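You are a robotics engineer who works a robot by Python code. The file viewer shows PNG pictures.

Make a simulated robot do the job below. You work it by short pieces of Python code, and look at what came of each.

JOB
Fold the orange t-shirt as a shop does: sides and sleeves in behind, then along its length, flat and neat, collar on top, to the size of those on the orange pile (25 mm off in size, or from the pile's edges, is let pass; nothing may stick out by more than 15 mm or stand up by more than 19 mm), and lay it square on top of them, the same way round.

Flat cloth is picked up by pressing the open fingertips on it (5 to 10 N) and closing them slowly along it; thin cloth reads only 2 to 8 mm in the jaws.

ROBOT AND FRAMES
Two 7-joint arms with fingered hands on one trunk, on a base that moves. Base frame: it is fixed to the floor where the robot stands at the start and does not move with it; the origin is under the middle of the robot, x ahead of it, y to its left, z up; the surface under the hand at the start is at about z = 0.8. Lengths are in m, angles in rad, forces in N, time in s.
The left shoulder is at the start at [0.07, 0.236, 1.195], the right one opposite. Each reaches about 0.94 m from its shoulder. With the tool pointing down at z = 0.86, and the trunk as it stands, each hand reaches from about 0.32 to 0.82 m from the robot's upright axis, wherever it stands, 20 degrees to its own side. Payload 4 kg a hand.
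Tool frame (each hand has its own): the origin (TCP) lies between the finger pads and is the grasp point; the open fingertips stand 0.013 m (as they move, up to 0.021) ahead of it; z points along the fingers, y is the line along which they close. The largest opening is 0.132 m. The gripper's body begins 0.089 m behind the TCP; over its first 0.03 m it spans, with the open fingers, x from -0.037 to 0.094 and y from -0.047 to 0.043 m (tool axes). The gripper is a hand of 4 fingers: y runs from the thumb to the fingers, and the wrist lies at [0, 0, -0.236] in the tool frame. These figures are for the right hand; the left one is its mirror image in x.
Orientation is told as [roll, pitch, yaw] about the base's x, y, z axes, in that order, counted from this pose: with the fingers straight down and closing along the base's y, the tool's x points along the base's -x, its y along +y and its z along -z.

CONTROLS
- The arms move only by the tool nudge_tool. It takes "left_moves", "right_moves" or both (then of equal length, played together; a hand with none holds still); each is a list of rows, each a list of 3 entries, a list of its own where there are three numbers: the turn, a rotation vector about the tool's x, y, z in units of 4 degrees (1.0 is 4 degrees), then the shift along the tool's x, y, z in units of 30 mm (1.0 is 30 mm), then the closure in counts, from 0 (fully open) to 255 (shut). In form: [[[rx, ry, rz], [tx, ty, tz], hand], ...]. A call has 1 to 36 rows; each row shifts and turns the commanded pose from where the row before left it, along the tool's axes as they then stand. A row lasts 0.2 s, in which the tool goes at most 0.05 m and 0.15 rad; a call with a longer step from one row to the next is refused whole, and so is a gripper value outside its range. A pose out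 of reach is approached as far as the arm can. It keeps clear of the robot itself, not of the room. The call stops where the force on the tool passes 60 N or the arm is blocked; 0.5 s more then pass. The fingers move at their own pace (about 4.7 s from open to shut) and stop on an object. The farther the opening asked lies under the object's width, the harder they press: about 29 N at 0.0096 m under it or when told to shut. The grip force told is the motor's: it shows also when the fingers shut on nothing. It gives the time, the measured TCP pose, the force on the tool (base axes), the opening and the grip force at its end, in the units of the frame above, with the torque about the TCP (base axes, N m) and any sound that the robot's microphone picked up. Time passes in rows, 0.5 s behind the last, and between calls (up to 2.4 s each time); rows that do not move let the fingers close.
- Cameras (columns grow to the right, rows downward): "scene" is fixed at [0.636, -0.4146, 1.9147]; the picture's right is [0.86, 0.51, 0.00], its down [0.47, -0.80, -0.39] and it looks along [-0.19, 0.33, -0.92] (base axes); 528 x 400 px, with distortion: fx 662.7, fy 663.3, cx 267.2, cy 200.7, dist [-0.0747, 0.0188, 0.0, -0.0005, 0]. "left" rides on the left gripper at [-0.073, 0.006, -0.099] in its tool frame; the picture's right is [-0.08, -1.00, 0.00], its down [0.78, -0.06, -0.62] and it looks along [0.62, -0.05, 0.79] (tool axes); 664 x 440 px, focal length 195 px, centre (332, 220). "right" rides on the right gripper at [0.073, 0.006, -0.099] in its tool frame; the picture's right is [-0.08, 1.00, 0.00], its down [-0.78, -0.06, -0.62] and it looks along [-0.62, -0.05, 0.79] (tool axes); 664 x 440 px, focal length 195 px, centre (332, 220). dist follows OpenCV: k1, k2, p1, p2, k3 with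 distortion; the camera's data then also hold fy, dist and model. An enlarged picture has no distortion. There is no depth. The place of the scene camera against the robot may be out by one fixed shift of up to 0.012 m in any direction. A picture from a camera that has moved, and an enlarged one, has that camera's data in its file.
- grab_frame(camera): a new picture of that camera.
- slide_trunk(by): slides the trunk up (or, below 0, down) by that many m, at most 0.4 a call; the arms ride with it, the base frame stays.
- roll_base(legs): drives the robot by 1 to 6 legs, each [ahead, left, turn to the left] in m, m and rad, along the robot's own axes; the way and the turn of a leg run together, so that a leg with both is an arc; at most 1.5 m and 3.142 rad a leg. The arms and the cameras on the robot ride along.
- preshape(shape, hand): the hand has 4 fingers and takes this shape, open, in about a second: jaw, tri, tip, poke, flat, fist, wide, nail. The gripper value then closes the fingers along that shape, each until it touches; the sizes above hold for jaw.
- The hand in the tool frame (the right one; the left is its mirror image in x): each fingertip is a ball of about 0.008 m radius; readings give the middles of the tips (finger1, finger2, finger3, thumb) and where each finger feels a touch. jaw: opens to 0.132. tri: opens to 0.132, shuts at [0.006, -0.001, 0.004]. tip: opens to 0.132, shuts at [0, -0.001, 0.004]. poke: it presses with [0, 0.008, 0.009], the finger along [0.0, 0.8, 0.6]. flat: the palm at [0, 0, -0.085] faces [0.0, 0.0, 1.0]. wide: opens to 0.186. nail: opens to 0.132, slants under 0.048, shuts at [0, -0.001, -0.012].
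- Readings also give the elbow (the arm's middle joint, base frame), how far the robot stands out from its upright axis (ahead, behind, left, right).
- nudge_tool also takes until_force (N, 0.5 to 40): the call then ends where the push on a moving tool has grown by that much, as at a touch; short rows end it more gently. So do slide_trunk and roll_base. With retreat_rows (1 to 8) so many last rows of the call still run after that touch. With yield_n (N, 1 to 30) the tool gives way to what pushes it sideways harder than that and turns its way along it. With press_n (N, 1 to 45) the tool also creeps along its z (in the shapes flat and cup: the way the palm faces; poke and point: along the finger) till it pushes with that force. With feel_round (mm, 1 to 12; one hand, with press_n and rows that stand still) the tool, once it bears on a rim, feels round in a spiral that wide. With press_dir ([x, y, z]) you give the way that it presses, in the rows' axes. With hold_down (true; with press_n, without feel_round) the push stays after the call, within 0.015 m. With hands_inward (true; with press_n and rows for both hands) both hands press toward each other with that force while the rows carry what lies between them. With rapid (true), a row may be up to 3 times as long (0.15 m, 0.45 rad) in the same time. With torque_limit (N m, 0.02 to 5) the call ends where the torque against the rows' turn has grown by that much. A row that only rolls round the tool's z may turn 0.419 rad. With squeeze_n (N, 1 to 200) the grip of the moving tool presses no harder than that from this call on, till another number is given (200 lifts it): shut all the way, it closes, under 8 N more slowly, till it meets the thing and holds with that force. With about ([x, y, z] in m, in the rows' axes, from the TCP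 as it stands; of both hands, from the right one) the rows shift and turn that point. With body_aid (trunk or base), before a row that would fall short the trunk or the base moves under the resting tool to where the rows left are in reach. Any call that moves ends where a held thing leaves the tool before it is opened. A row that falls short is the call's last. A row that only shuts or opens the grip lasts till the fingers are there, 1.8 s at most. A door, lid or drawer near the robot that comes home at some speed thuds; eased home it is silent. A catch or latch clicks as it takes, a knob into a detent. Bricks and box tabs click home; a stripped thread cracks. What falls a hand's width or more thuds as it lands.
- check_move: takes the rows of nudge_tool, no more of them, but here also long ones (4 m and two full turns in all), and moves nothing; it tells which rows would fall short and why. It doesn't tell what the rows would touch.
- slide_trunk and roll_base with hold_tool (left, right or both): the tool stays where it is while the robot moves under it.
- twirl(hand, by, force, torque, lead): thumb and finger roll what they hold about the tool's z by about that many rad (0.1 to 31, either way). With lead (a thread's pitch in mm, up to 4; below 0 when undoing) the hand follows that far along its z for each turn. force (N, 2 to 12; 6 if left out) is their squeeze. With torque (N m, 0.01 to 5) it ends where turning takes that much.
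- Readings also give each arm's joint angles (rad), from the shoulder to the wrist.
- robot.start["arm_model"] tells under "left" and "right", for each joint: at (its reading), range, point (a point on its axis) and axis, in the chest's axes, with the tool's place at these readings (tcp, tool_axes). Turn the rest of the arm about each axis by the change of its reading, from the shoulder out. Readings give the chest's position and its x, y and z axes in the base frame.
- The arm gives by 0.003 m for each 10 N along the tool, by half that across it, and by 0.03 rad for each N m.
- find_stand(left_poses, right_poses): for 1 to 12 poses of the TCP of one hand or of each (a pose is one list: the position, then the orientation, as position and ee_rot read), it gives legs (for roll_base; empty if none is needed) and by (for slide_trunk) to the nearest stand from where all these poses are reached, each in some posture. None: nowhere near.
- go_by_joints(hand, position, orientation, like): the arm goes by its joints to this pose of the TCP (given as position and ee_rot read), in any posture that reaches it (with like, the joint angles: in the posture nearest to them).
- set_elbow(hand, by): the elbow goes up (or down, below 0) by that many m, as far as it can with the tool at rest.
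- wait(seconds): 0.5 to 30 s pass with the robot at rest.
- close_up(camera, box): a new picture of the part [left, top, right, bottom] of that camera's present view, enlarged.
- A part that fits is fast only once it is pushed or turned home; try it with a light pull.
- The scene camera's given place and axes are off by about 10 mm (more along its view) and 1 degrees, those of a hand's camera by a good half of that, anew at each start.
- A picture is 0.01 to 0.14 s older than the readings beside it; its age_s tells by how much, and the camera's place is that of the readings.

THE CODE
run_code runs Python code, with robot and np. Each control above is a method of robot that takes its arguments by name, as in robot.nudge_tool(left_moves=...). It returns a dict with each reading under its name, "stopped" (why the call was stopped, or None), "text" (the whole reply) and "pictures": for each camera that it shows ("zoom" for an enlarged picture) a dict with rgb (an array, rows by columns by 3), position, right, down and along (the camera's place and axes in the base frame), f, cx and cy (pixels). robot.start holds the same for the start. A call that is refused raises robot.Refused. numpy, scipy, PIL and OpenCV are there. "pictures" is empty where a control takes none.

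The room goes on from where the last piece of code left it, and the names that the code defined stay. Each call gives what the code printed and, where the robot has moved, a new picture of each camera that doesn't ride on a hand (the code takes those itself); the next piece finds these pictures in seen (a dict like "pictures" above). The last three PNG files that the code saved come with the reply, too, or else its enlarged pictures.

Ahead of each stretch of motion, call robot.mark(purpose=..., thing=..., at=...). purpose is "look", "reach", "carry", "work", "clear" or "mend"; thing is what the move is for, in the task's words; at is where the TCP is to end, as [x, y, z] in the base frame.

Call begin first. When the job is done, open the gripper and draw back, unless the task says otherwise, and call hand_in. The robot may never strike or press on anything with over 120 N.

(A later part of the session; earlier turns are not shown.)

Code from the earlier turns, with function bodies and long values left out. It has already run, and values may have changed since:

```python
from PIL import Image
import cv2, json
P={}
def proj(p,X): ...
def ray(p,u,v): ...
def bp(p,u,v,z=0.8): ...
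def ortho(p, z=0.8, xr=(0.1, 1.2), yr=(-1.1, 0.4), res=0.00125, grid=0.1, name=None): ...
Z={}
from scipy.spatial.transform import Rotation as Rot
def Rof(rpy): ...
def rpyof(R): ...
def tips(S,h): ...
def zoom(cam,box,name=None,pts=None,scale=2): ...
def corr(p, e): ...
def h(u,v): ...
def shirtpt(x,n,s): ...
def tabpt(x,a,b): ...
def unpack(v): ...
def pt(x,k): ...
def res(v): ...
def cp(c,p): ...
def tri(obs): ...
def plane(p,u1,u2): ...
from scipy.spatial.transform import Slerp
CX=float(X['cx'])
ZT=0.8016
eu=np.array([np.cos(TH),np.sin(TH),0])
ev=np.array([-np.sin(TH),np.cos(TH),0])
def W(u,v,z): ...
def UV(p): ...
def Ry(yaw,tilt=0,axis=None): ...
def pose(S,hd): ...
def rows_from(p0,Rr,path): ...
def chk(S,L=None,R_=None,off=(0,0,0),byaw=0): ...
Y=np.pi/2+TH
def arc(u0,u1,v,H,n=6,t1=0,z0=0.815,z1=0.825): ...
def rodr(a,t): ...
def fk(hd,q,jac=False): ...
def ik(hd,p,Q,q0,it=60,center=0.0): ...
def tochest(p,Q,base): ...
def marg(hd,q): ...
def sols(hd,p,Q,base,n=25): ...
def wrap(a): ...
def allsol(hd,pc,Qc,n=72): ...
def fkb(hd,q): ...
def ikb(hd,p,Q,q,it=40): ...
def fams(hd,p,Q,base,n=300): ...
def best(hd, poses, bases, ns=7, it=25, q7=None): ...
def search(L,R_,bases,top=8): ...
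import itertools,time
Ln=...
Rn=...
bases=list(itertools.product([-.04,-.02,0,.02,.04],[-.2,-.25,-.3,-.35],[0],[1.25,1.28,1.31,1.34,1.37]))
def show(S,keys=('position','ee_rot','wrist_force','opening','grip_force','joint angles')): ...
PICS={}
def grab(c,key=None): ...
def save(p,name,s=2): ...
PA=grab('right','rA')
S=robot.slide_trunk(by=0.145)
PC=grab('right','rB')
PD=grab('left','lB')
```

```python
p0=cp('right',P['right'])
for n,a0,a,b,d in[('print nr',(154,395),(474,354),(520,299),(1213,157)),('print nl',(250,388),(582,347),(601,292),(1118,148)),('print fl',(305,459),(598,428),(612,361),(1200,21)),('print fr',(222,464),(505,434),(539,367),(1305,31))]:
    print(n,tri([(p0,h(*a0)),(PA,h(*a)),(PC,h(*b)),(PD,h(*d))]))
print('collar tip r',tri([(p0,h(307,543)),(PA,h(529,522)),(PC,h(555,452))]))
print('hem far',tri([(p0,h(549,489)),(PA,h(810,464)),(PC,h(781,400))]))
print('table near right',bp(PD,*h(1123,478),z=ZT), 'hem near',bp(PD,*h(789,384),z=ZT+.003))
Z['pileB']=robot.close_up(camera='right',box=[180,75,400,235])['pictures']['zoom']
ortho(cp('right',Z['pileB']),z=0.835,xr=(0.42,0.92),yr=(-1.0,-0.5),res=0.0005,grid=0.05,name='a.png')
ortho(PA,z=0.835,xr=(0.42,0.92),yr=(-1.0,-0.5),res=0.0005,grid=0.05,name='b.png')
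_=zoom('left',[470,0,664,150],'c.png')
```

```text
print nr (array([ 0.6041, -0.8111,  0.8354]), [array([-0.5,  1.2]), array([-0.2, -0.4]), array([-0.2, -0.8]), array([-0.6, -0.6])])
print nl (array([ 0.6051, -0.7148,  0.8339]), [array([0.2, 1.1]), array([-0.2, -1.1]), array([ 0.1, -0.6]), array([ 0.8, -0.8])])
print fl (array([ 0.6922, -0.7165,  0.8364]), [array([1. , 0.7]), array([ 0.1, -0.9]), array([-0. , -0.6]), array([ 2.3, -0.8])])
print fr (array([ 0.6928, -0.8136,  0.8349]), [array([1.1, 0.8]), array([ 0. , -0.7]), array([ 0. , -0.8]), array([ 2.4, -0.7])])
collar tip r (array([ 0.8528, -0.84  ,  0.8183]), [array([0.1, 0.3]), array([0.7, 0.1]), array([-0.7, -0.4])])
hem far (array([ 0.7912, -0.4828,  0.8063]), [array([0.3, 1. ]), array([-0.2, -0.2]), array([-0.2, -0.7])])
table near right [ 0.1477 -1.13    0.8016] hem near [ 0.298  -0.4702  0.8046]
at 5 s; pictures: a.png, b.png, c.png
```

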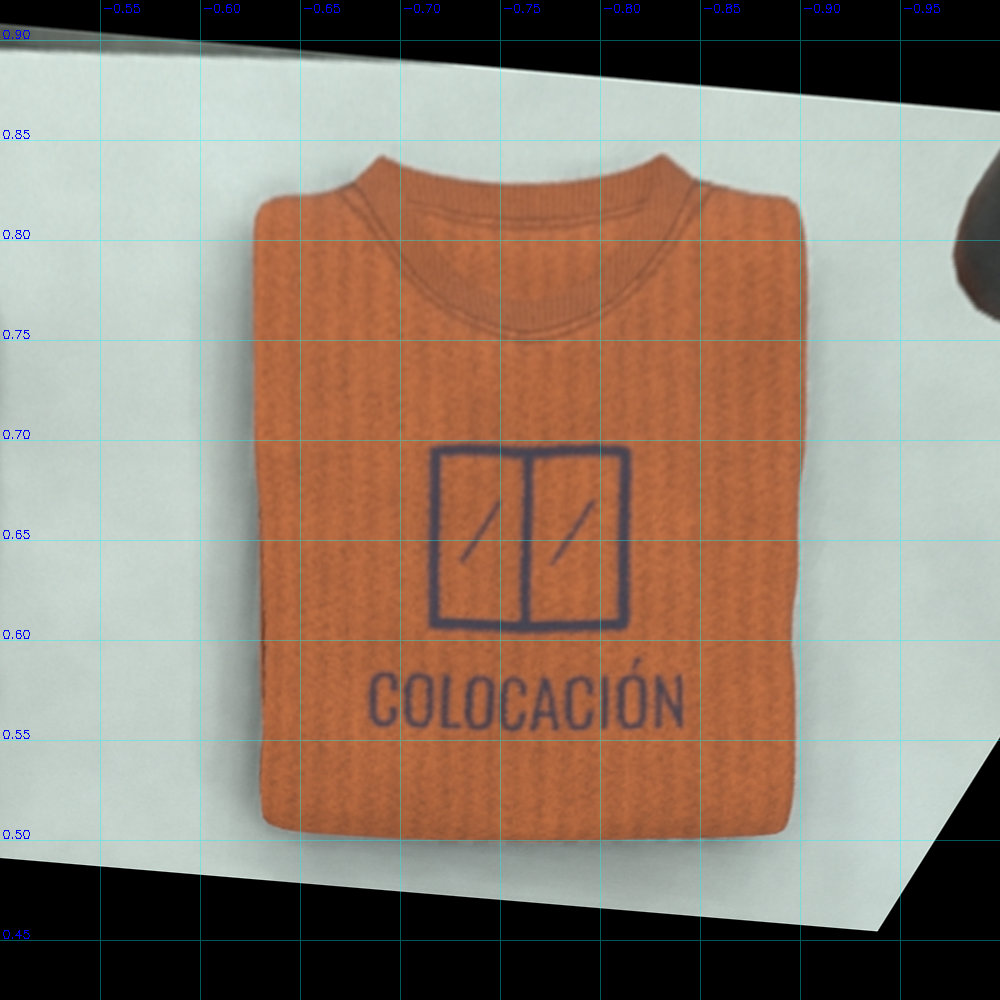

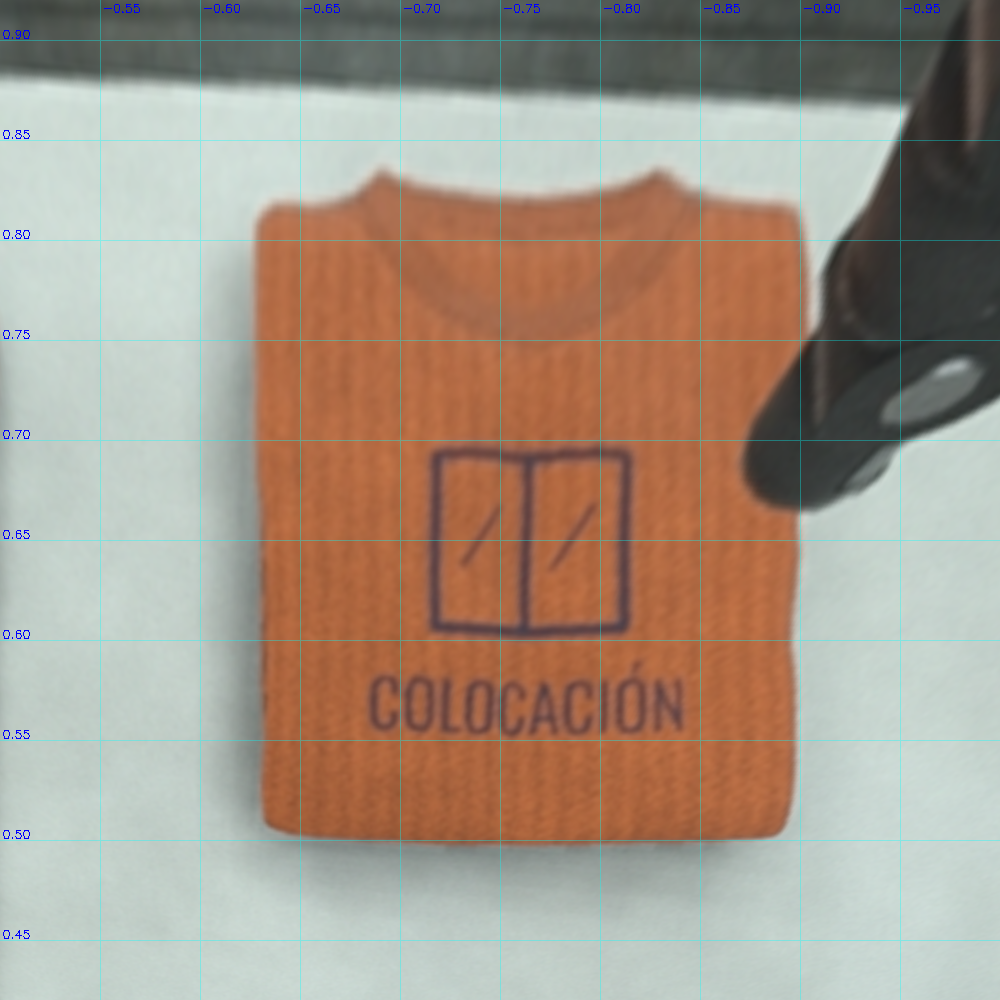

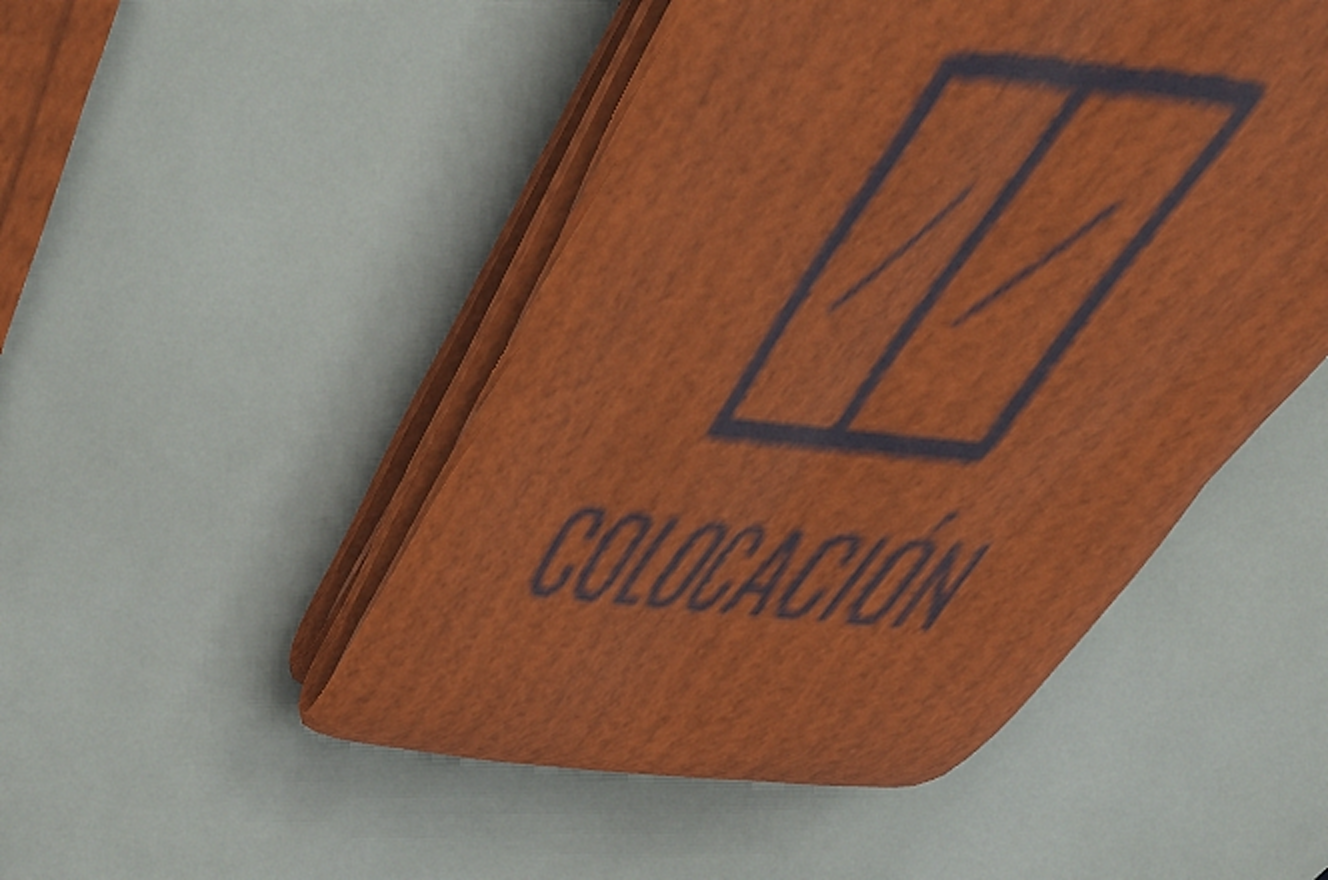

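```python
def base_of(S):
    c=S['chest position']; return (c[0]-0.0,c[1],S['robot x, y, heading'][2],c[2])
def tochest(p,Q,base):
    bx,by,yaw,cz=base; B=Rot.from_rotvec([0,0,-yaw]).as_matrix()
    return B@(p-np.array([bx,by,cz]))-np.array([0.003,0,0]),B@Q
fl=lambda a:[float(x) for x in a]
tp=W(-.19,-.47,.97)
mg,q=best('right',[(tp,Ry(Y))],[base_of(S)]); print(mg,q)
robot.mark(purpose='reach',thing='near hem corner of the orange t-shirt',at=fl(W(-.217,-.457,.85)))
try:
    S=robot.go_by_joints(hand='right',position=fl(tp),orientation=fl(rpyof(Ry(Y))),like=fl(q[0,0])); show(S)
except robot.Refused as e: print('refused',e)
```

```text
[[0.109]] [[[ 1.6714  0.6116 -1.9218  2.4043 -1.3085 -0.1555  0.218 ]]]
t 11.2 stopped None base [0.02, -0.3236, 0.003] chest [0.0247, -0.322, 1.3393]
  left uv [-0.043  -0.2707  1.2356] {'position': [0.5054, -0.2693, 1.2356], 'ee_rot': [0.003, 0.002, 0.0], 'wrist_force': [0.0, 0.1, 0.1], 'opening': 0.1319, 'grip_force': 0.0, 'joint angles': [2.386, 0.265, -1.997, 1.77, -1.239, 0.728, -1.684]}
  right uv [-0.1899 -0.4696  0.9701] {'position': [0.3529, -0.4639, 0.9701], 'ee_rot': [0.003, -0.003, 1.541], 'wrist_force': [0.4, 0.0, -0.3], 'opening': 0.1319, 'grip_force': 0.0, 'joint angles': [1.738, 0.592, -1.988, 2.403, -1.244, -0.14, 0.218]}
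at 11 s; pictures: scene
```

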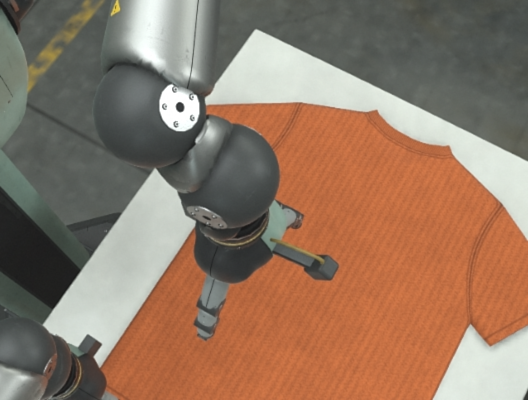

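```python
from scipy.interpolate import PchipInterpolator, CubicSpline
def ease(t,a=0.25):
    # trapezoid speed profile
    t=np.asarray(t,float); v=1/(1-a)
    return np.where(t<a,v*t*t/(2*a),np.where(t>1-a,1-v*(1-t)**2/(2*a),v*(t-a/2)))
def spline(keys,n,g,ts=None,a=0.25):
    # keys: [(p,R)...] incl. the start; g: closure (number or list per row)
    ps=np.array([k[0] for k in keys])
    if ts is None:
        d=np.r_[0,np.cumsum(np.linalg.norm(np.diff(ps,axis=0),axis=1)+1e-4)]; ts=d/d[-1]
    s=np.clip(ease(np.arange(1,n+1)/n,a),0,1)
    f=CubicSpline(ts,ps,bc_type='natural') if len(keys)>2 else (lambda t: ps[0]+np.outer(t,ps[1]-ps[0]))
    Rs=Slerp(ts,Rot.from_matrix([k[1] for k in keys]))(s).as_matrix()
    gs=np.broadcast_to(g,(n,))
    return [(p,R,gg) for p,R,gg in zip(f(s),Rs,gs)]
def steps(S,hd,pa):
    r=rows_from(*pose(S,hd),pa); return round(max(np.linalg.norm(x[1])*.03 for x in r),3),round(max(np.linalg.norm(x[0])*np.radians(4) for x in r),3)
def go(L=None,R_=None,check=False,**kw):
    global S
    if L: kw['left_moves']=rows_from(*pose(S,'left'),L)
    if R_: kw['right_moves']=rows_from(*pose(S,'right'),R_)
    if check:
        print([steps(S,hd,pa) for hd,pa in(('left',L),('right',R_)) if pa])
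        t=robot.check_move(**{k:v for k,v in kw.items() if k.endswith('_moves')})['text']
        print('\n'.join(l for l in t.split('\n') if 'fingertips' not in l)); return
    S=robot.nudge_tool(**kw); show(S); return S
G0=186
La=spline([pose(S,'left'),(W(-.17,-.05,1.0),Ry(0.95)),(W(-.33,.045,.855),Ry(Y,0.05))],22,G0)
Ra=spline([pose(S,'right'),(W(-.217,-.457,.855),Ry(Y))],22,G0)
go(La,Ra,check=True)
```

```text
[(np.float64(0.036), np.float64(0.097)), (np.float64(0.007), np.float64(0.0))]
every row is in reach
at 11 s; pictures: scene
```

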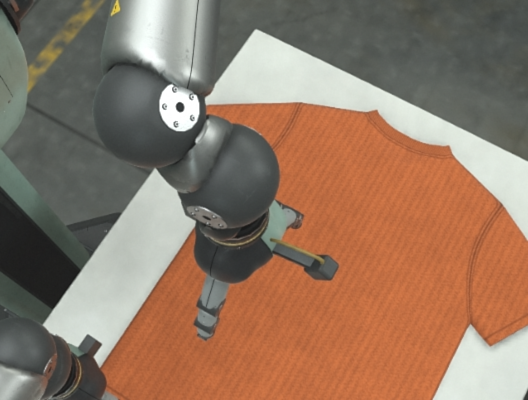

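```python
robot.mark(purpose='reach',thing='near sleeve and hem of the orange t-shirt',at=fl(W(-.33,.045,.855)))
go(La,Ra)
print(S['left_fingertips'],S['right_fingertips'])
def orthoUV(p,z,ur,vr,res=0.0004,grid=0.02,name=None,pts=None):
    us=np.arange(ur[1],ur[0],-res); vs=np.arange(vr[1],vr[0],-res)
    V,U=np.meshgrid(vs,us); Wd=np.array([CX,0,z])+U[...,None]*eu+V[...,None]*ev
    uv,zz=proj(p,Wd); uv[zz<0.02]=-10
    im=cv2.remap(np.ascontiguousarray(p['rgb']),uv[...,0].astype(np.float32),uv[...,1].astype(np.float32),cv2.INTER_CUBIC); o=im.copy()
    for x in np.arange(np.ceil(ur[0]/grid)*grid,ur[1],grid):
        r=int(round((ur[1]-x)/res)); cv2.line(o,(0,r),(im.shape[1],r),(0,255,255),1)
        for I in(im,o): cv2.putText(I,f'{x:.2f}',(2,r-2),0,0.4,(0,0,255),1)
    for y in np.arange(np.ceil(vr[0]/grid)*grid,vr[1],grid):
        c=int(round((vr[1]-y)/res)); cv2.line(o,(c,0),(c,im.shape[0]),(0,255,255),1)
        for I in(im,o): cv2.putText(I,f'{y:.2f}',(c+2,12),0,0.4,(0,0,255),1)
    im=cv2.addWeighted(im,0.75,o,0.25,0)
    if pts is not None:
        for q in pts:
            a=UV(q); cv2.circle(im,(int((vr[1]-a[1])/res),int((ur[1]-a[0])/res)),int(0.008/res),(0,255,0),1)
    if name: Image.fromarray(im).save(name)
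    return im
pl=grab('left','l1'); pr=grab('right','r1')
save(pl,'a.png'); save(pr,'b.png')
a=orthoUV(pl,ZT+.003,(-.44,-.24),(-.06,.14),pts=tips(S,'left')); b=orthoUV(pr,ZT+.003,(-.32,-.12),(-.56,-.36),pts=tips(S,'right'))
Image.fromarray(np.hstack([a[:500,:500],b[:500,:500]])).save('c.png')
```

```text
t 16.7 stopped None base [0.02, -0.3236, 0.003] chest [0.0232, -0.3204, 1.3387]
  left uv [-0.3307  0.0457  0.8551] {'position': [0.227, 0.0552, 0.8551], 'ee_rot': [0.049, 0.002, 1.539], 'wrist_force': [0.0, 0.1, 0.1], 'opening': 0.0354, 'grip_force': 0.1, 'joint angles': [1.44, 1.583, -2.244, 2.367, -0.986, -0.513, -0.976]}
  right uv [-0.2164 -0.4581  0.8544] {'position': [0.3267, -0.4517, 0.8544], 'ee_rot': [0.002, 0.002, 1.541], 'wrist_force': [0.3, -0.2, -0.2], 'opening': 0.036, 'grip_force': 0.2, 'joint angles': [1.456, 0.494, -2.129, 2.227, -1.122, -0.445, 0.117]}
  extra {"left joints allow a turn about the tool's z of": [1.92, -3.84], "right joints allow a turn about the tool's z of": [2.967, -3.142]}
[[-0.0232, 0.026, 0.0049], [-0.0007, 0.0256, 0.0049], [0.0234, 0.0261, 0.0056], [-0.0002, -0.0284, 0.0042]] [[0.0229, 0.0267, 0.0051], [-0.0003, 0.026, 0.0052], [-0.0227, 0.0243, 0.0049], [-0.0003, -0.0265, 0.0029]]
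at 17 s; pictures: scene, a.png, b.png, c.png
```

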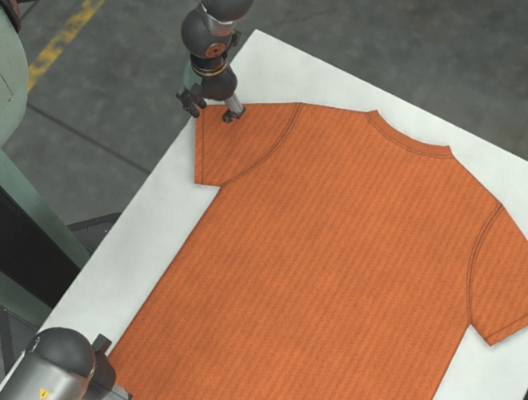

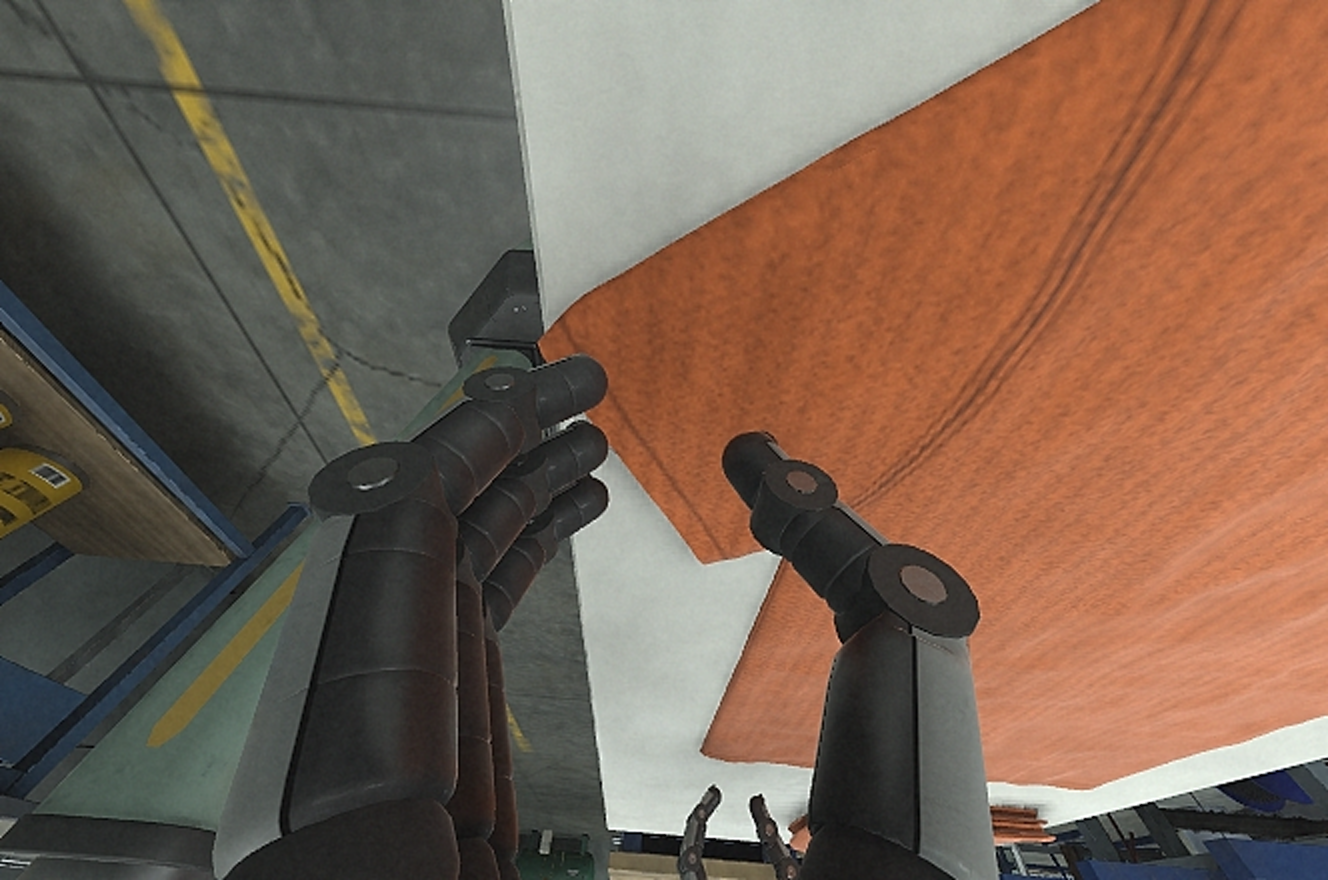

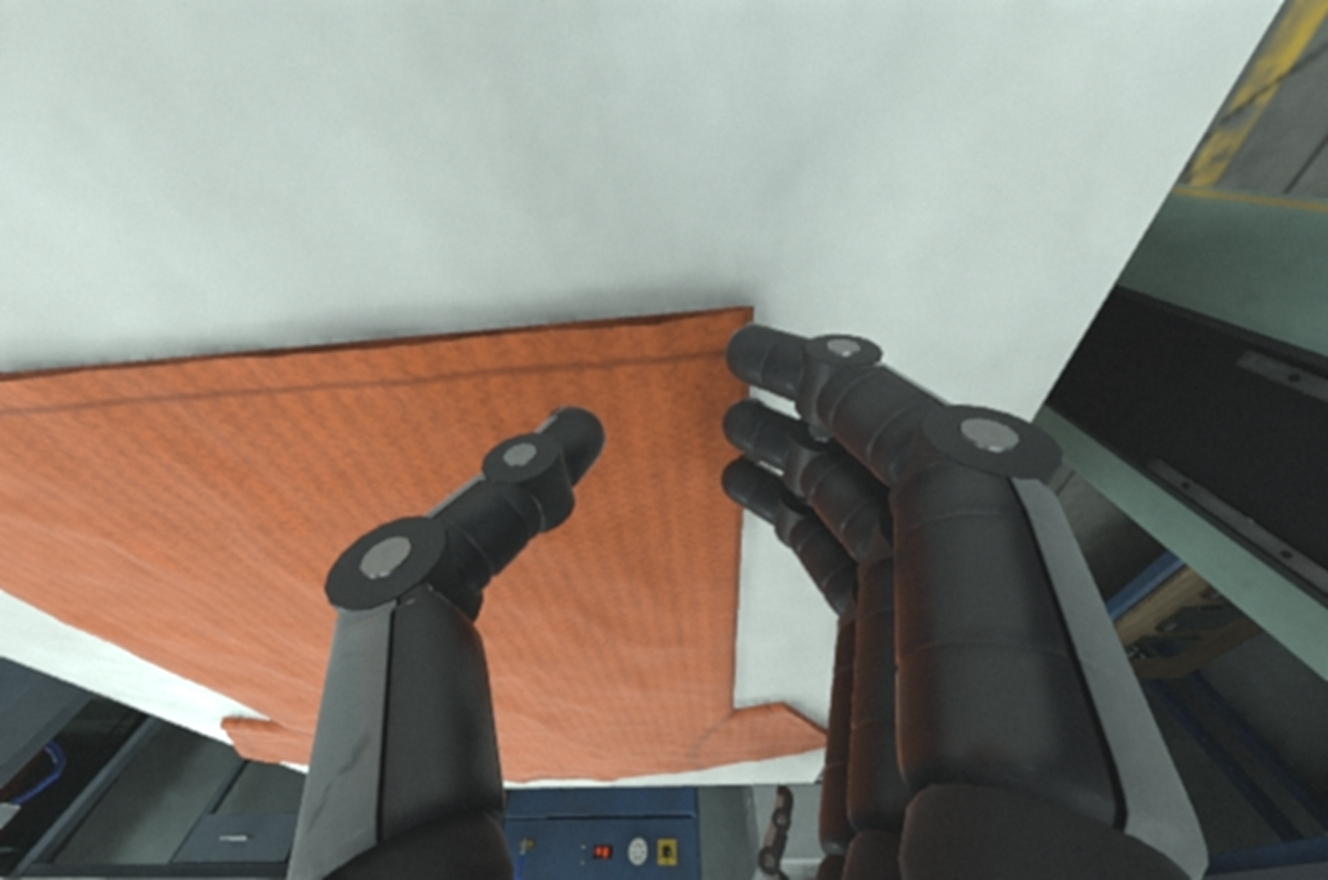

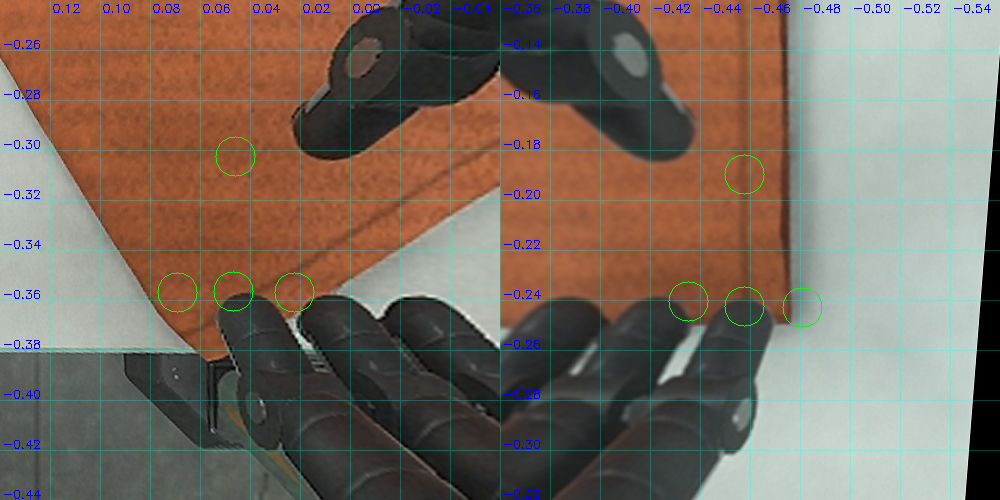

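```python
robot.mark(purpose='reach',thing='near sleeve and hem of the orange t-shirt',at=fl(W(-.337,.052,.817)))
La=spline([pose(S,'left'),(W(-.337,.052,.823),Ry(Y,0.02))],5,G0)
Ra=spline([pose(S,'right'),(W(-.217,-.456,.823),Ry(Y,0.025))],5,G0)
go(La,Ra)
still=lambda n,g:[[[0,0,0],[0,0,0],int(g)]]*n
S=robot.nudge_tool(left_moves=still(5,G0),right_moves=still(5,G0),press_n=7); show(S); print(S['text'])
pl=grab('left','l2'); pr=grab('right','r2')
_=zoom('left',[220,130,440,290],'a.png'); _=zoom('right',[220,130,440,290],'b.png')
```

```text
t 18.2 stopped None base [0.02, -0.3236, 0.003] chest [0.023, -0.3195, 1.3395]
  left uv [-0.3383  0.0531  0.8229] {'position': [0.2196, 0.0629, 0.8229], 'ee_rot': [0.023, 0.0, 1.544], 'wrist_force': [0.4, 0.1, 0.0], 'opening': 0.0354, 'grip_force': 0.1, 'joint angles': [1.354, 1.566, -2.304, 2.297, -0.787, -0.564, -1.101]}
  right uv [-0.2171 -0.4557  0.8233] {'position': [0.3261, -0.4492, 0.8233], 'ee_rot': [0.02, 0.002, 1.543], 'wrist_force': [0.3, 0.1, -0.1], 'opening': 0.036, 'grip_force': 0.1, 'joint angles': [1.4, 0.475, -2.166, 2.138, -1.054, -0.463, 0.04]}
  extra {"left joints allow a turn about the tool's z of": [1.92, -4.014], "right joints allow a turn about the tool's z of": [2.967, -3.142]}
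t 19.6 stopped None base [0.02, -0.3236, 0.003] chest [0.0226, -0.3199, 1.3397]
  left uv [-0.3378  0.0527  0.8139] {'position': [0.2201, 0.0624, 0.8139], 'ee_rot': [0.021, 0.0, 1.545], 'wrist_force': [-0.2, 0.0, 1.3], 'opening': 0.0354, 'grip_force': 0.0, 'joint angles': [1.333, 1.538, -2.316, 2.272, -0.744, -0.567, -1.112]}
  right uv [-0.2162 -0.4564  0.8148] {'position': [0.3269, -0.45, 0.8148], 'ee_rot': [0.012, 0.002, 1.543], 'wrist_force': [0.6, -0.7, 6.4], 'opening': 0.0365, 'grip_force': 0.0, 'joint angles': [1.381, 0.475, -2.173, 2.117, -1.038, -0.478, 0.017]}
  extra {'left_mean force': [-0.07, 0.02, 0.34], 'right_mean force': [0.16, -0.14, 1.49], "left joints allow a turn about the tool's z of": [1.92, -4.014], "right joints allow a turn about the tool's z of": [3.142, -3.142]}
t: 19.6
left_position: [0.2201, 0.0624, 0.8139]
left_ee_rot: [0.021, 0.0, 1.545]
left_wrist_force: [-0.2, 0.0, 1.3]
left_mean force: [-0.07, 0.02, 0.34]
left_torque: [-0.03, -0.03, 0.0]
left_opening: 0.0354
left_grip_force: 0.0
left_shape: jaw
left_fingertips: [[-0.0232, 0.026, 0.0049], [-0.0007, 0.0256, 0.0049], [0.0234, 0.0261, 0.0056], [-0.0002, -0.0284, 0.0042]]
left_joint angles: [1.333, 1.538, -2.316, 2.272, -0.744, -0.567, -1.112]
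left_elbow: [0.1191, 0.2599, 1.3109]
right_position: [0.3269, -0.45, 0.8148]
right_ee_rot: [0.012, 0.002, 1.543]
right_wrist_force: [0.6, -0.7, 6.4]
right_mean force: [0.16, -0.14, 1.49]
right_torque: [0.03, -0.14, -0.02]
right_opening: 0.0365
right_grip_force: 0.0
right_shape: jaw
right_fingertips: [[0.0229, 0.0267, 0.0051], [-0.0003, 0.026, 0.0052], [-0.0227, 0.0243, 0.0049], [-0.0003, -0.0265, 0.0029]]
right_joint angles: [1.381, 0.475, -2.173, 2.117, -1.038, -0.478, 0.017]
right_elbow: [0.4019, -0.6931, 1.2621]
left joints allow a turn about the tool's z of: [1.92, -4.014]
right joints allow a turn about the tool's z of: [3.142, -3.142]
trunk travel left (down, up): [-0.819, 0.121]
robot x, y, heading: [0.02, -0.3236, 0.003]
stands out: [0.46, 0.29, 0.66, 0.45]
chest position: [0.0226, -0.3199, 1.3397]
chest axes: [[1.0, -0.0008, -0.0019], [0.0008, 1.0, -0.0011], [0.0019, 0.0011, 1.0]]
at 20 s; pictures: scene, a.png, b.png
```

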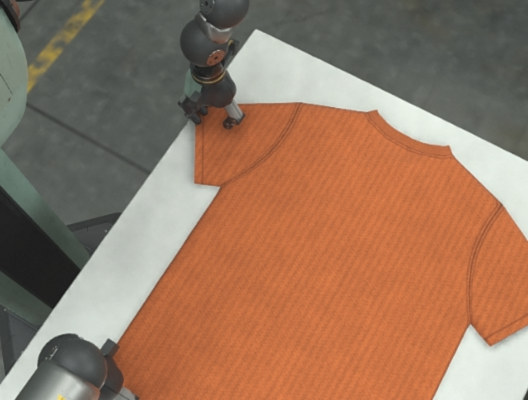

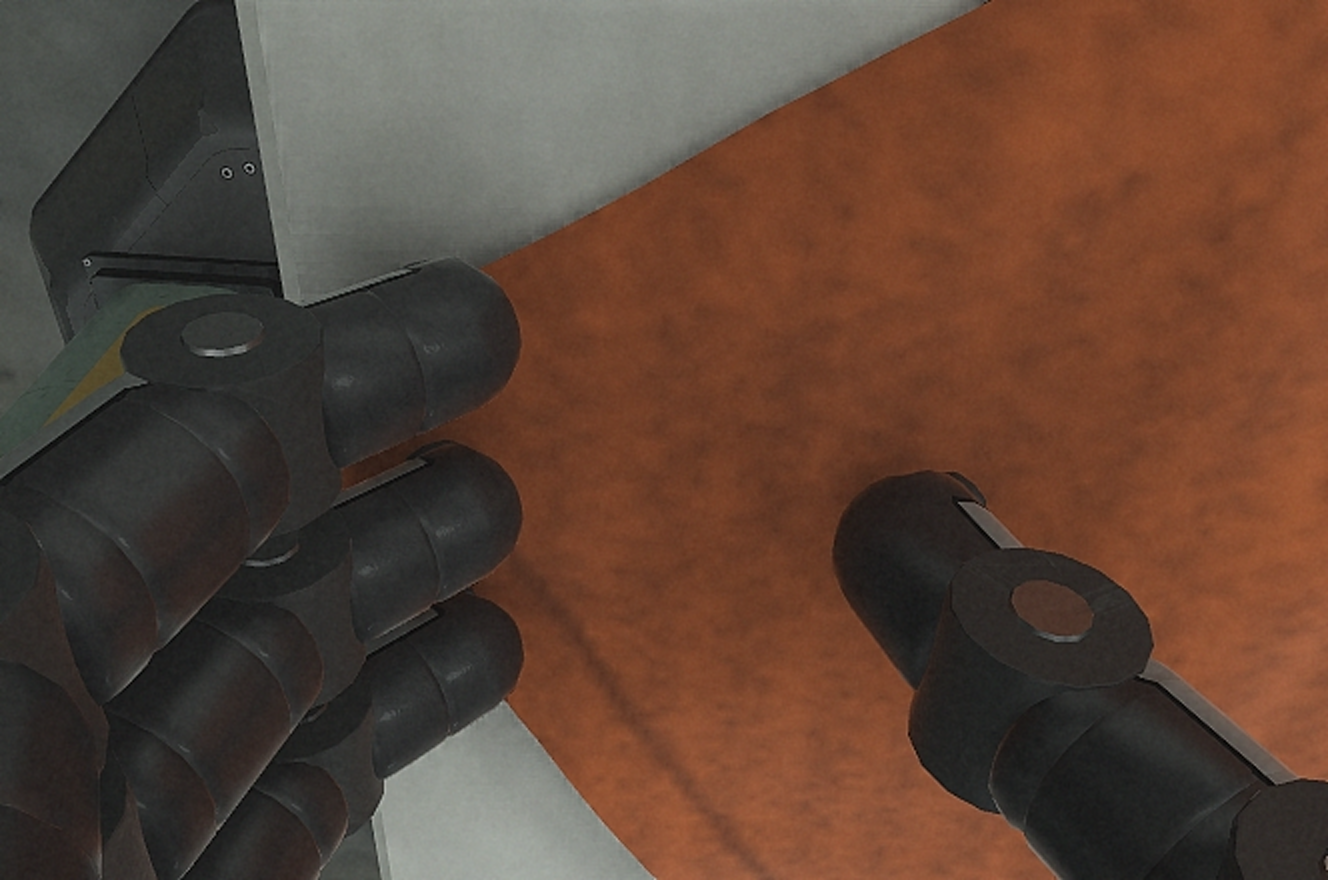

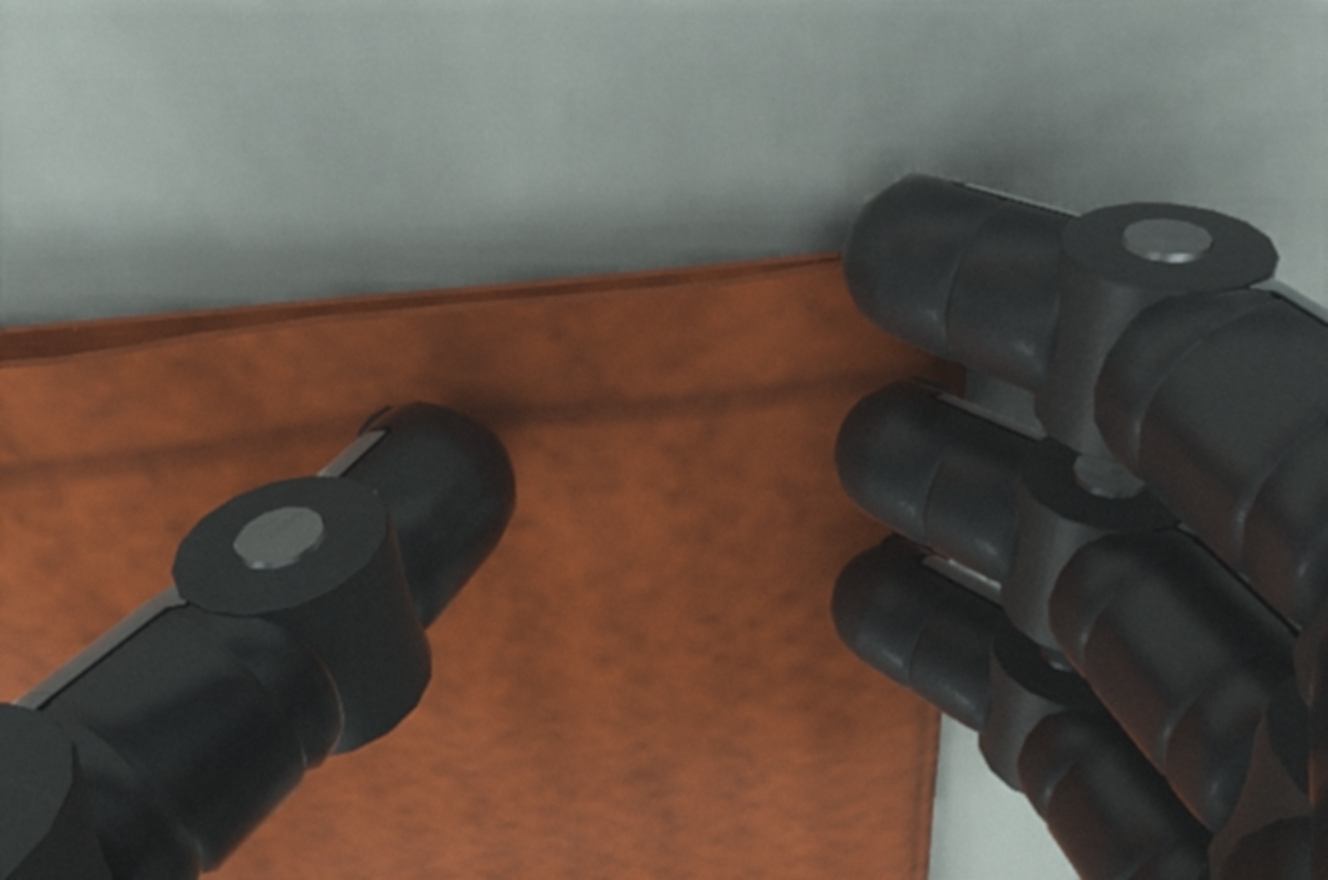

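```python
robot.mark(purpose='work',thing='pinch the near sleeve and hem of the orange t-shirt',at=fl(W(-.32,.052,.814)))
def rel(hd,items,Rr=None):
    # items: (rotvec in base axes, shift in base axes, closure) per row
    R=pose(S,hd)[1] if Rr is None else Rr; rows=[]
    for w,t,g in items:
        rows.append([fl(R.T@np.asarray(w,float)/np.radians(4)),fl(R.T@np.asarray(t,float)/0.03),int(round(g))]); R=Rot.from_rotvec(w).as_matrix()@R
    return rows
z3=np.zeros(3)
def cop(S):
    for hd in('left','right'):
        F=np.array(S[hd+'_wrist_force']); Tq=np.array(S[hd+'_torque']); 
        print(hd,'F',F,'T',Tq,'centre of pressure u,v',np.round([(-Tq@ev-0.013*F@eu)/max(F[2],.5),(Tq@eu-0.013*F@ev)/max(F[2],.5)],3),S[hd+'_fingertips'],{k:v for k,v in S.items() if k.startswith(hd) and 'touch' in k})
S=robot.nudge_tool(left_moves=rel('left',[(-ev*0.012,z3,G0)]*2+[(z3,z3,G0)]*3),right_moves=rel('right',[(-ev*0.014,z3,G0)]*2+[(z3,z3,G0)]*3),press_n=7); show(S); cop(S)
```

```text
t 21.1 stopped None base [0.02, -0.3236, 0.003] chest [0.0223, -0.3204, 1.3394]
  left uv [-0.3383  0.0524  0.8133] {'position': [0.2196, 0.0622, 0.8133], 'ee_rot': [0.0, -0.002, 1.543], 'wrist_force': [-0.5, 1.2, 8.8], 'opening': 0.0357, 'grip_force': 0.0, 'joint angles': [1.321, 1.553, -2.321, 2.278, -0.702, -0.586, -1.148]}
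  right uv [-0.2165 -0.4562  0.8152] {'position': [0.3267, -0.4498, 0.8152], 'ee_rot': [-0.007, 0.005, 1.541], 'wrist_force': [0.5, -1.0, 7.6], 'opening': 0.0348, 'grip_force': 0.0, 'joint angles': [1.379, 0.466, -2.176, 2.126, -1.045, -0.506, 0.038]}
  extra {'left_mean force': [-0.68, 0.91, 7.04], 'right_mean force': [0.15, -0.92, 7.69], "left joints allow a turn about the tool's z of": [1.745, -4.014], "right joints allow a turn about the tool's z of": [2.967, -3.142]}
left F [-0.5  1.2  8.8] T [-0.05  0.13 -0.02] centre of pressure u,v [-0.014 -0.008] [[-0.0232, 0.026, 0.0049], [-0.0007, 0.0256, 0.0049], [0.0234, 0.0261, 0.0056], [-0.0002, -0.0284, 0.0042]] {}
right F [ 0.5 -1.   7.6] T [ 0.    0.12 -0.01] centre of pressure u,v [-0.017  0.001] [[0.0229, 0.0267, 0.0051], [0.0003, 0.0259, 0.0052], [-0.0226, 0.0263, 0.0056], [-0.0011, -0.0269, 0.0042]] {}
at 21 s; pictures: scene
```

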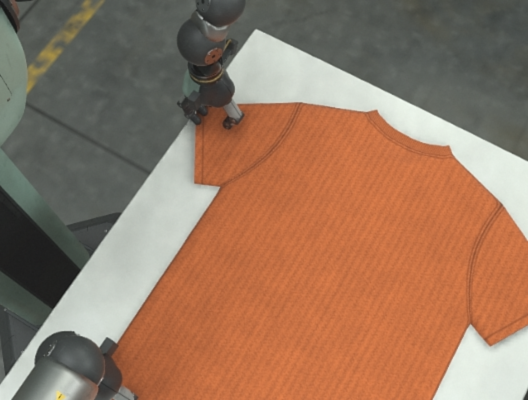

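```python
def pinch_items(d,g0,n=10,tilt=z3,hold=3):
    return [(tilt/n,np.asarray(d)/n,g0+(255-g0)*(i+1)/n) for i in range(n)]+[(z3,z3,255)]*hold
S=robot.nudge_tool(left_moves=rel('left',pinch_items(eu*0.016,G0,tilt=ev*0.004)),right_moves=rel('right',pinch_items(eu*0.016,G0,tilt=ev*0.005)),press_n=7); show(S); cop(S)
_=zoom('left',[220,130,440,290],'a.png'); _=zoom('right',[220,130,440,290],'b.png')
```

```text
t 24.2 stopped None base [0.02, -0.3236, 0.003] chest [0.0223, -0.3204, 1.3394]
  left uv [-0.3222  0.0518  0.812 ] {'position': [0.2357, 0.0611, 0.812], 'ee_rot': [0.0, -0.002, 1.543], 'wrist_force': [-1.2, 0.6, 9.7], 'opening': 0.0, 'grip_force': 29.1, 'joint angles': [1.33, 1.511, -2.297, 2.253, -0.735, -0.562, -1.101]}
  right uv [-0.2007 -0.4559  0.8142] {'position': [0.3425, -0.4499, 0.8142], 'ee_rot': [-0.004, 0.003, 1.545], 'wrist_force': [0.8, 0.0, 9.6], 'opening': 0.0006, 'grip_force': 29.2, 'joint angles': [1.388, 0.473, -2.164, 2.087, -1.037, -0.468, -0.009]}
  extra {'left_mean force': [-1.45, 0.3, 8.99], 'right_mean force': [-0.91, 0.38, 9.29], "left joints allow a turn about the tool's z of": [1.92, -4.014], "right joints allow a turn about the tool's z of": [3.142, -3.142]}
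left F [-1.2  0.6  9.7] T [ 0.01  0.07 -0.01] centre of pressure u,v [-0.006  0.   ] [[-0.0233, -0.0066, -0.0009], [0.0003, 0.0122, 0.0046], [0.0227, -0.005, -0.0004], [0.0, 0.002, -0.0023]] {}
right F [0.8 0.  9.6] T [-0.05  0.07  0.01] centre of pressure u,v [-0.008 -0.005] [[0.0223, -0.0054, -0.0003], [-0.0004, 0.0122, 0.0044], [-0.0229, -0.0046, 0.0], [0.0, 0.0054, -0.0049]] {}
at 25 s; pictures: scene, a.png, b.png
```

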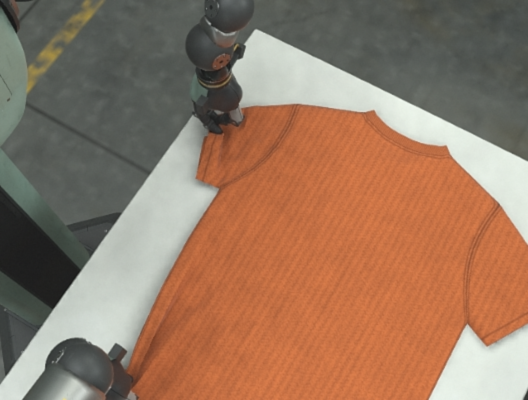

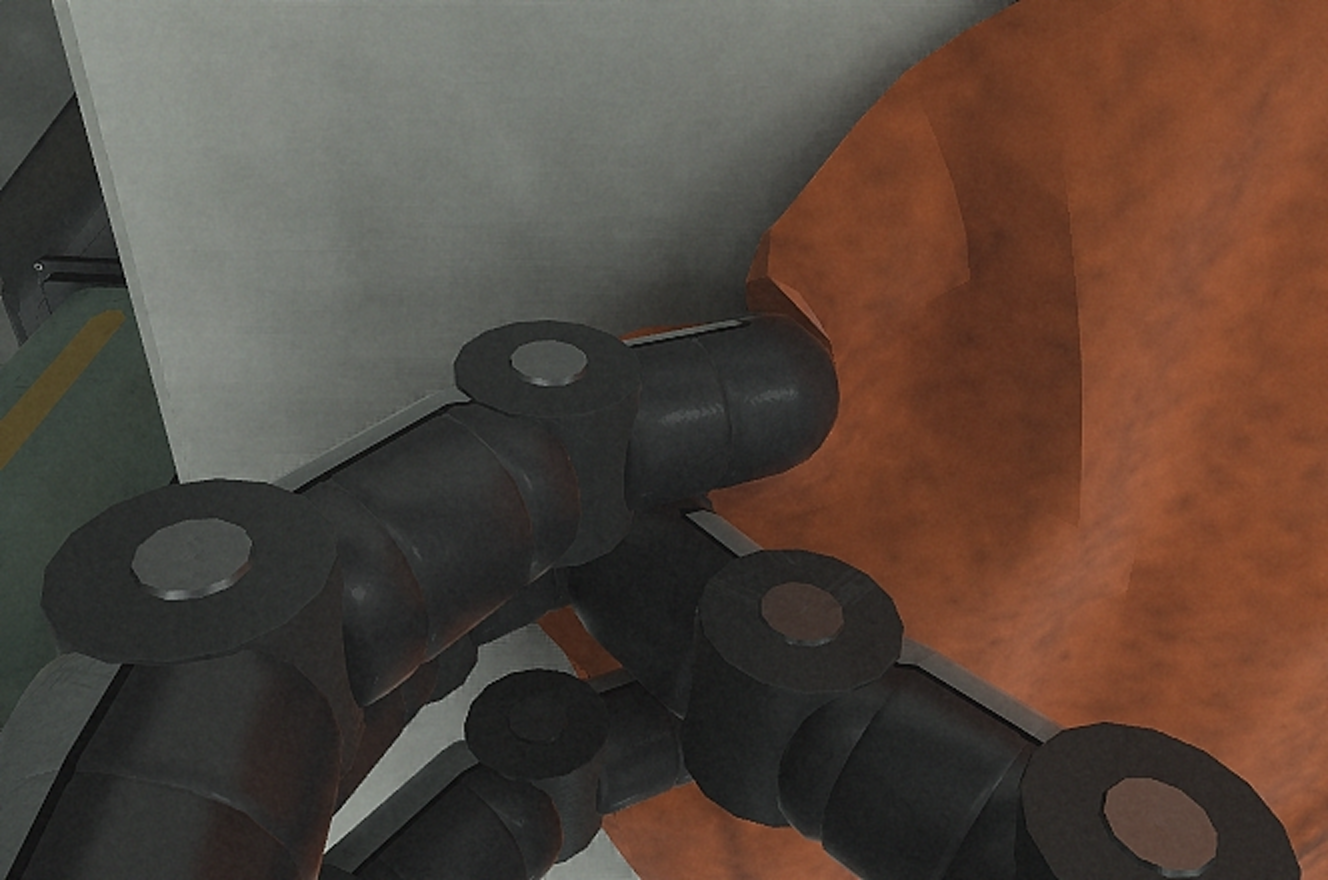

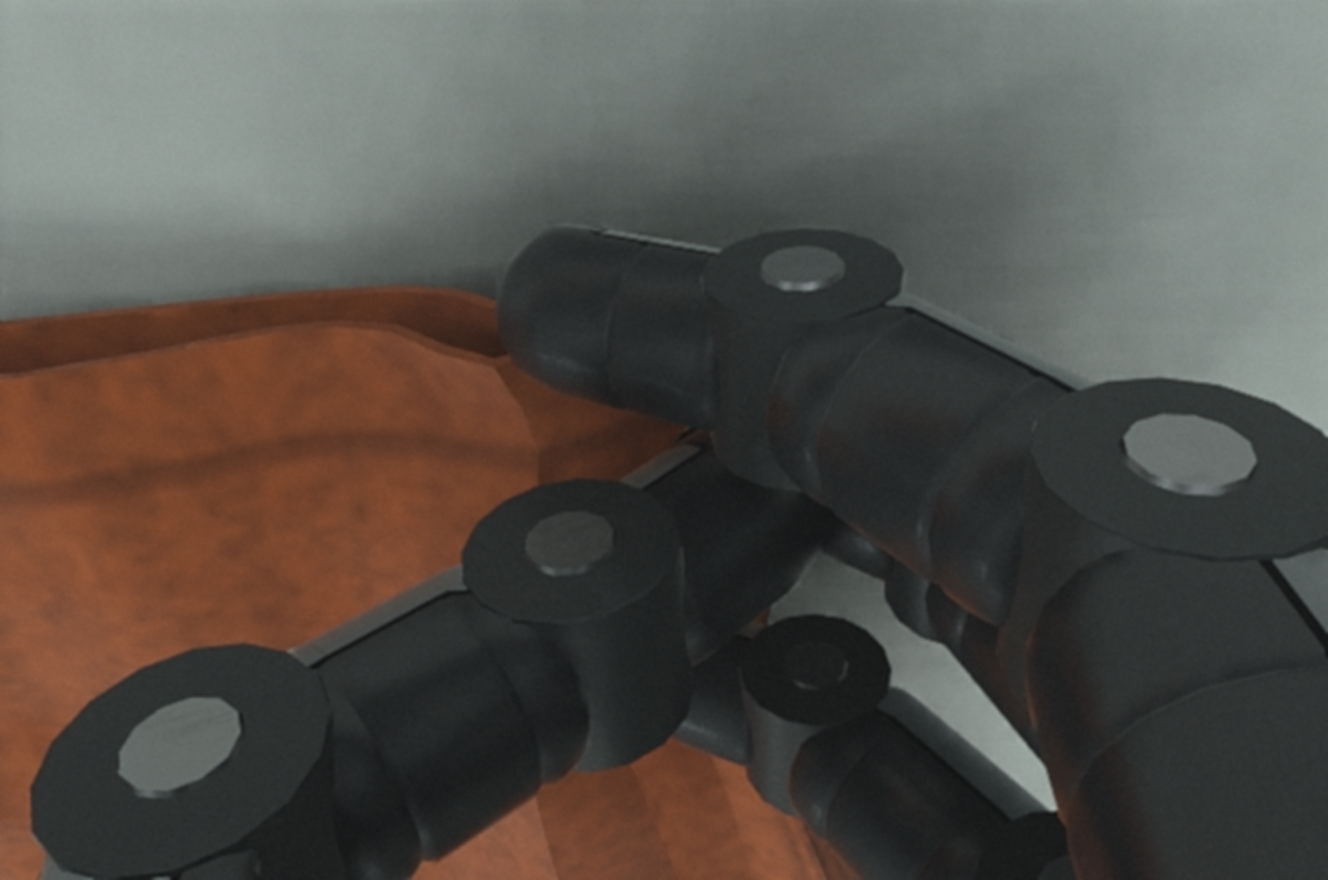

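```python
_=zoom('scene',[160,70,300,210],'a.png')
save(grab('left'),'b.png'); save(grab('right'),'c.png')
print(S['text'][-900:])
```

```text
]
left_elbow: [0.129, 0.2588, 1.309]
right_position: [0.3425, -0.4499, 0.8142]
right_ee_rot: [-0.004, 0.003, 1.545]
right_wrist_force: [0.8, 0.0, 9.6]
right_mean force: [-0.91, 0.38, 9.29]
right_torque: [-0.05, 0.07, 0.01]
right_opening: 0.0006
right_grip_force: 29.2
right_shape: jaw
right_fingertips: [[0.0223, -0.0054, -0.0003], [-0.0004, 0.0122, 0.0044], [-0.0229, -0.0046, 0.0], [0.0, 0.0054, -0.0049]]
right_joint angles: [1.388, 0.473, -2.164, 2.087, -1.037, -0.468, -0.009]
right_elbow: [0.402, -0.6931, 1.264]
left joints allow a turn about the tool's z of: [1.92, -4.014]
right joints allow a turn about the tool's z of: [3.142, -3.142]
trunk travel left (down, up): [-0.819, 0.121]
robot x, y, heading: [0.02, -0.3236, 0.003]
stands out: [0.46, 0.29, 0.66, 0.45]
chest position: [0.0223, -0.3204, 1.3394]
chest axes: [[1.0, -0.0008, -0.0015], [0.0008, 1.0, -0.0008], [0.0015, 0.0008, 1.0]]
at 25 s; pictures: a.png, b.png, c.png
```

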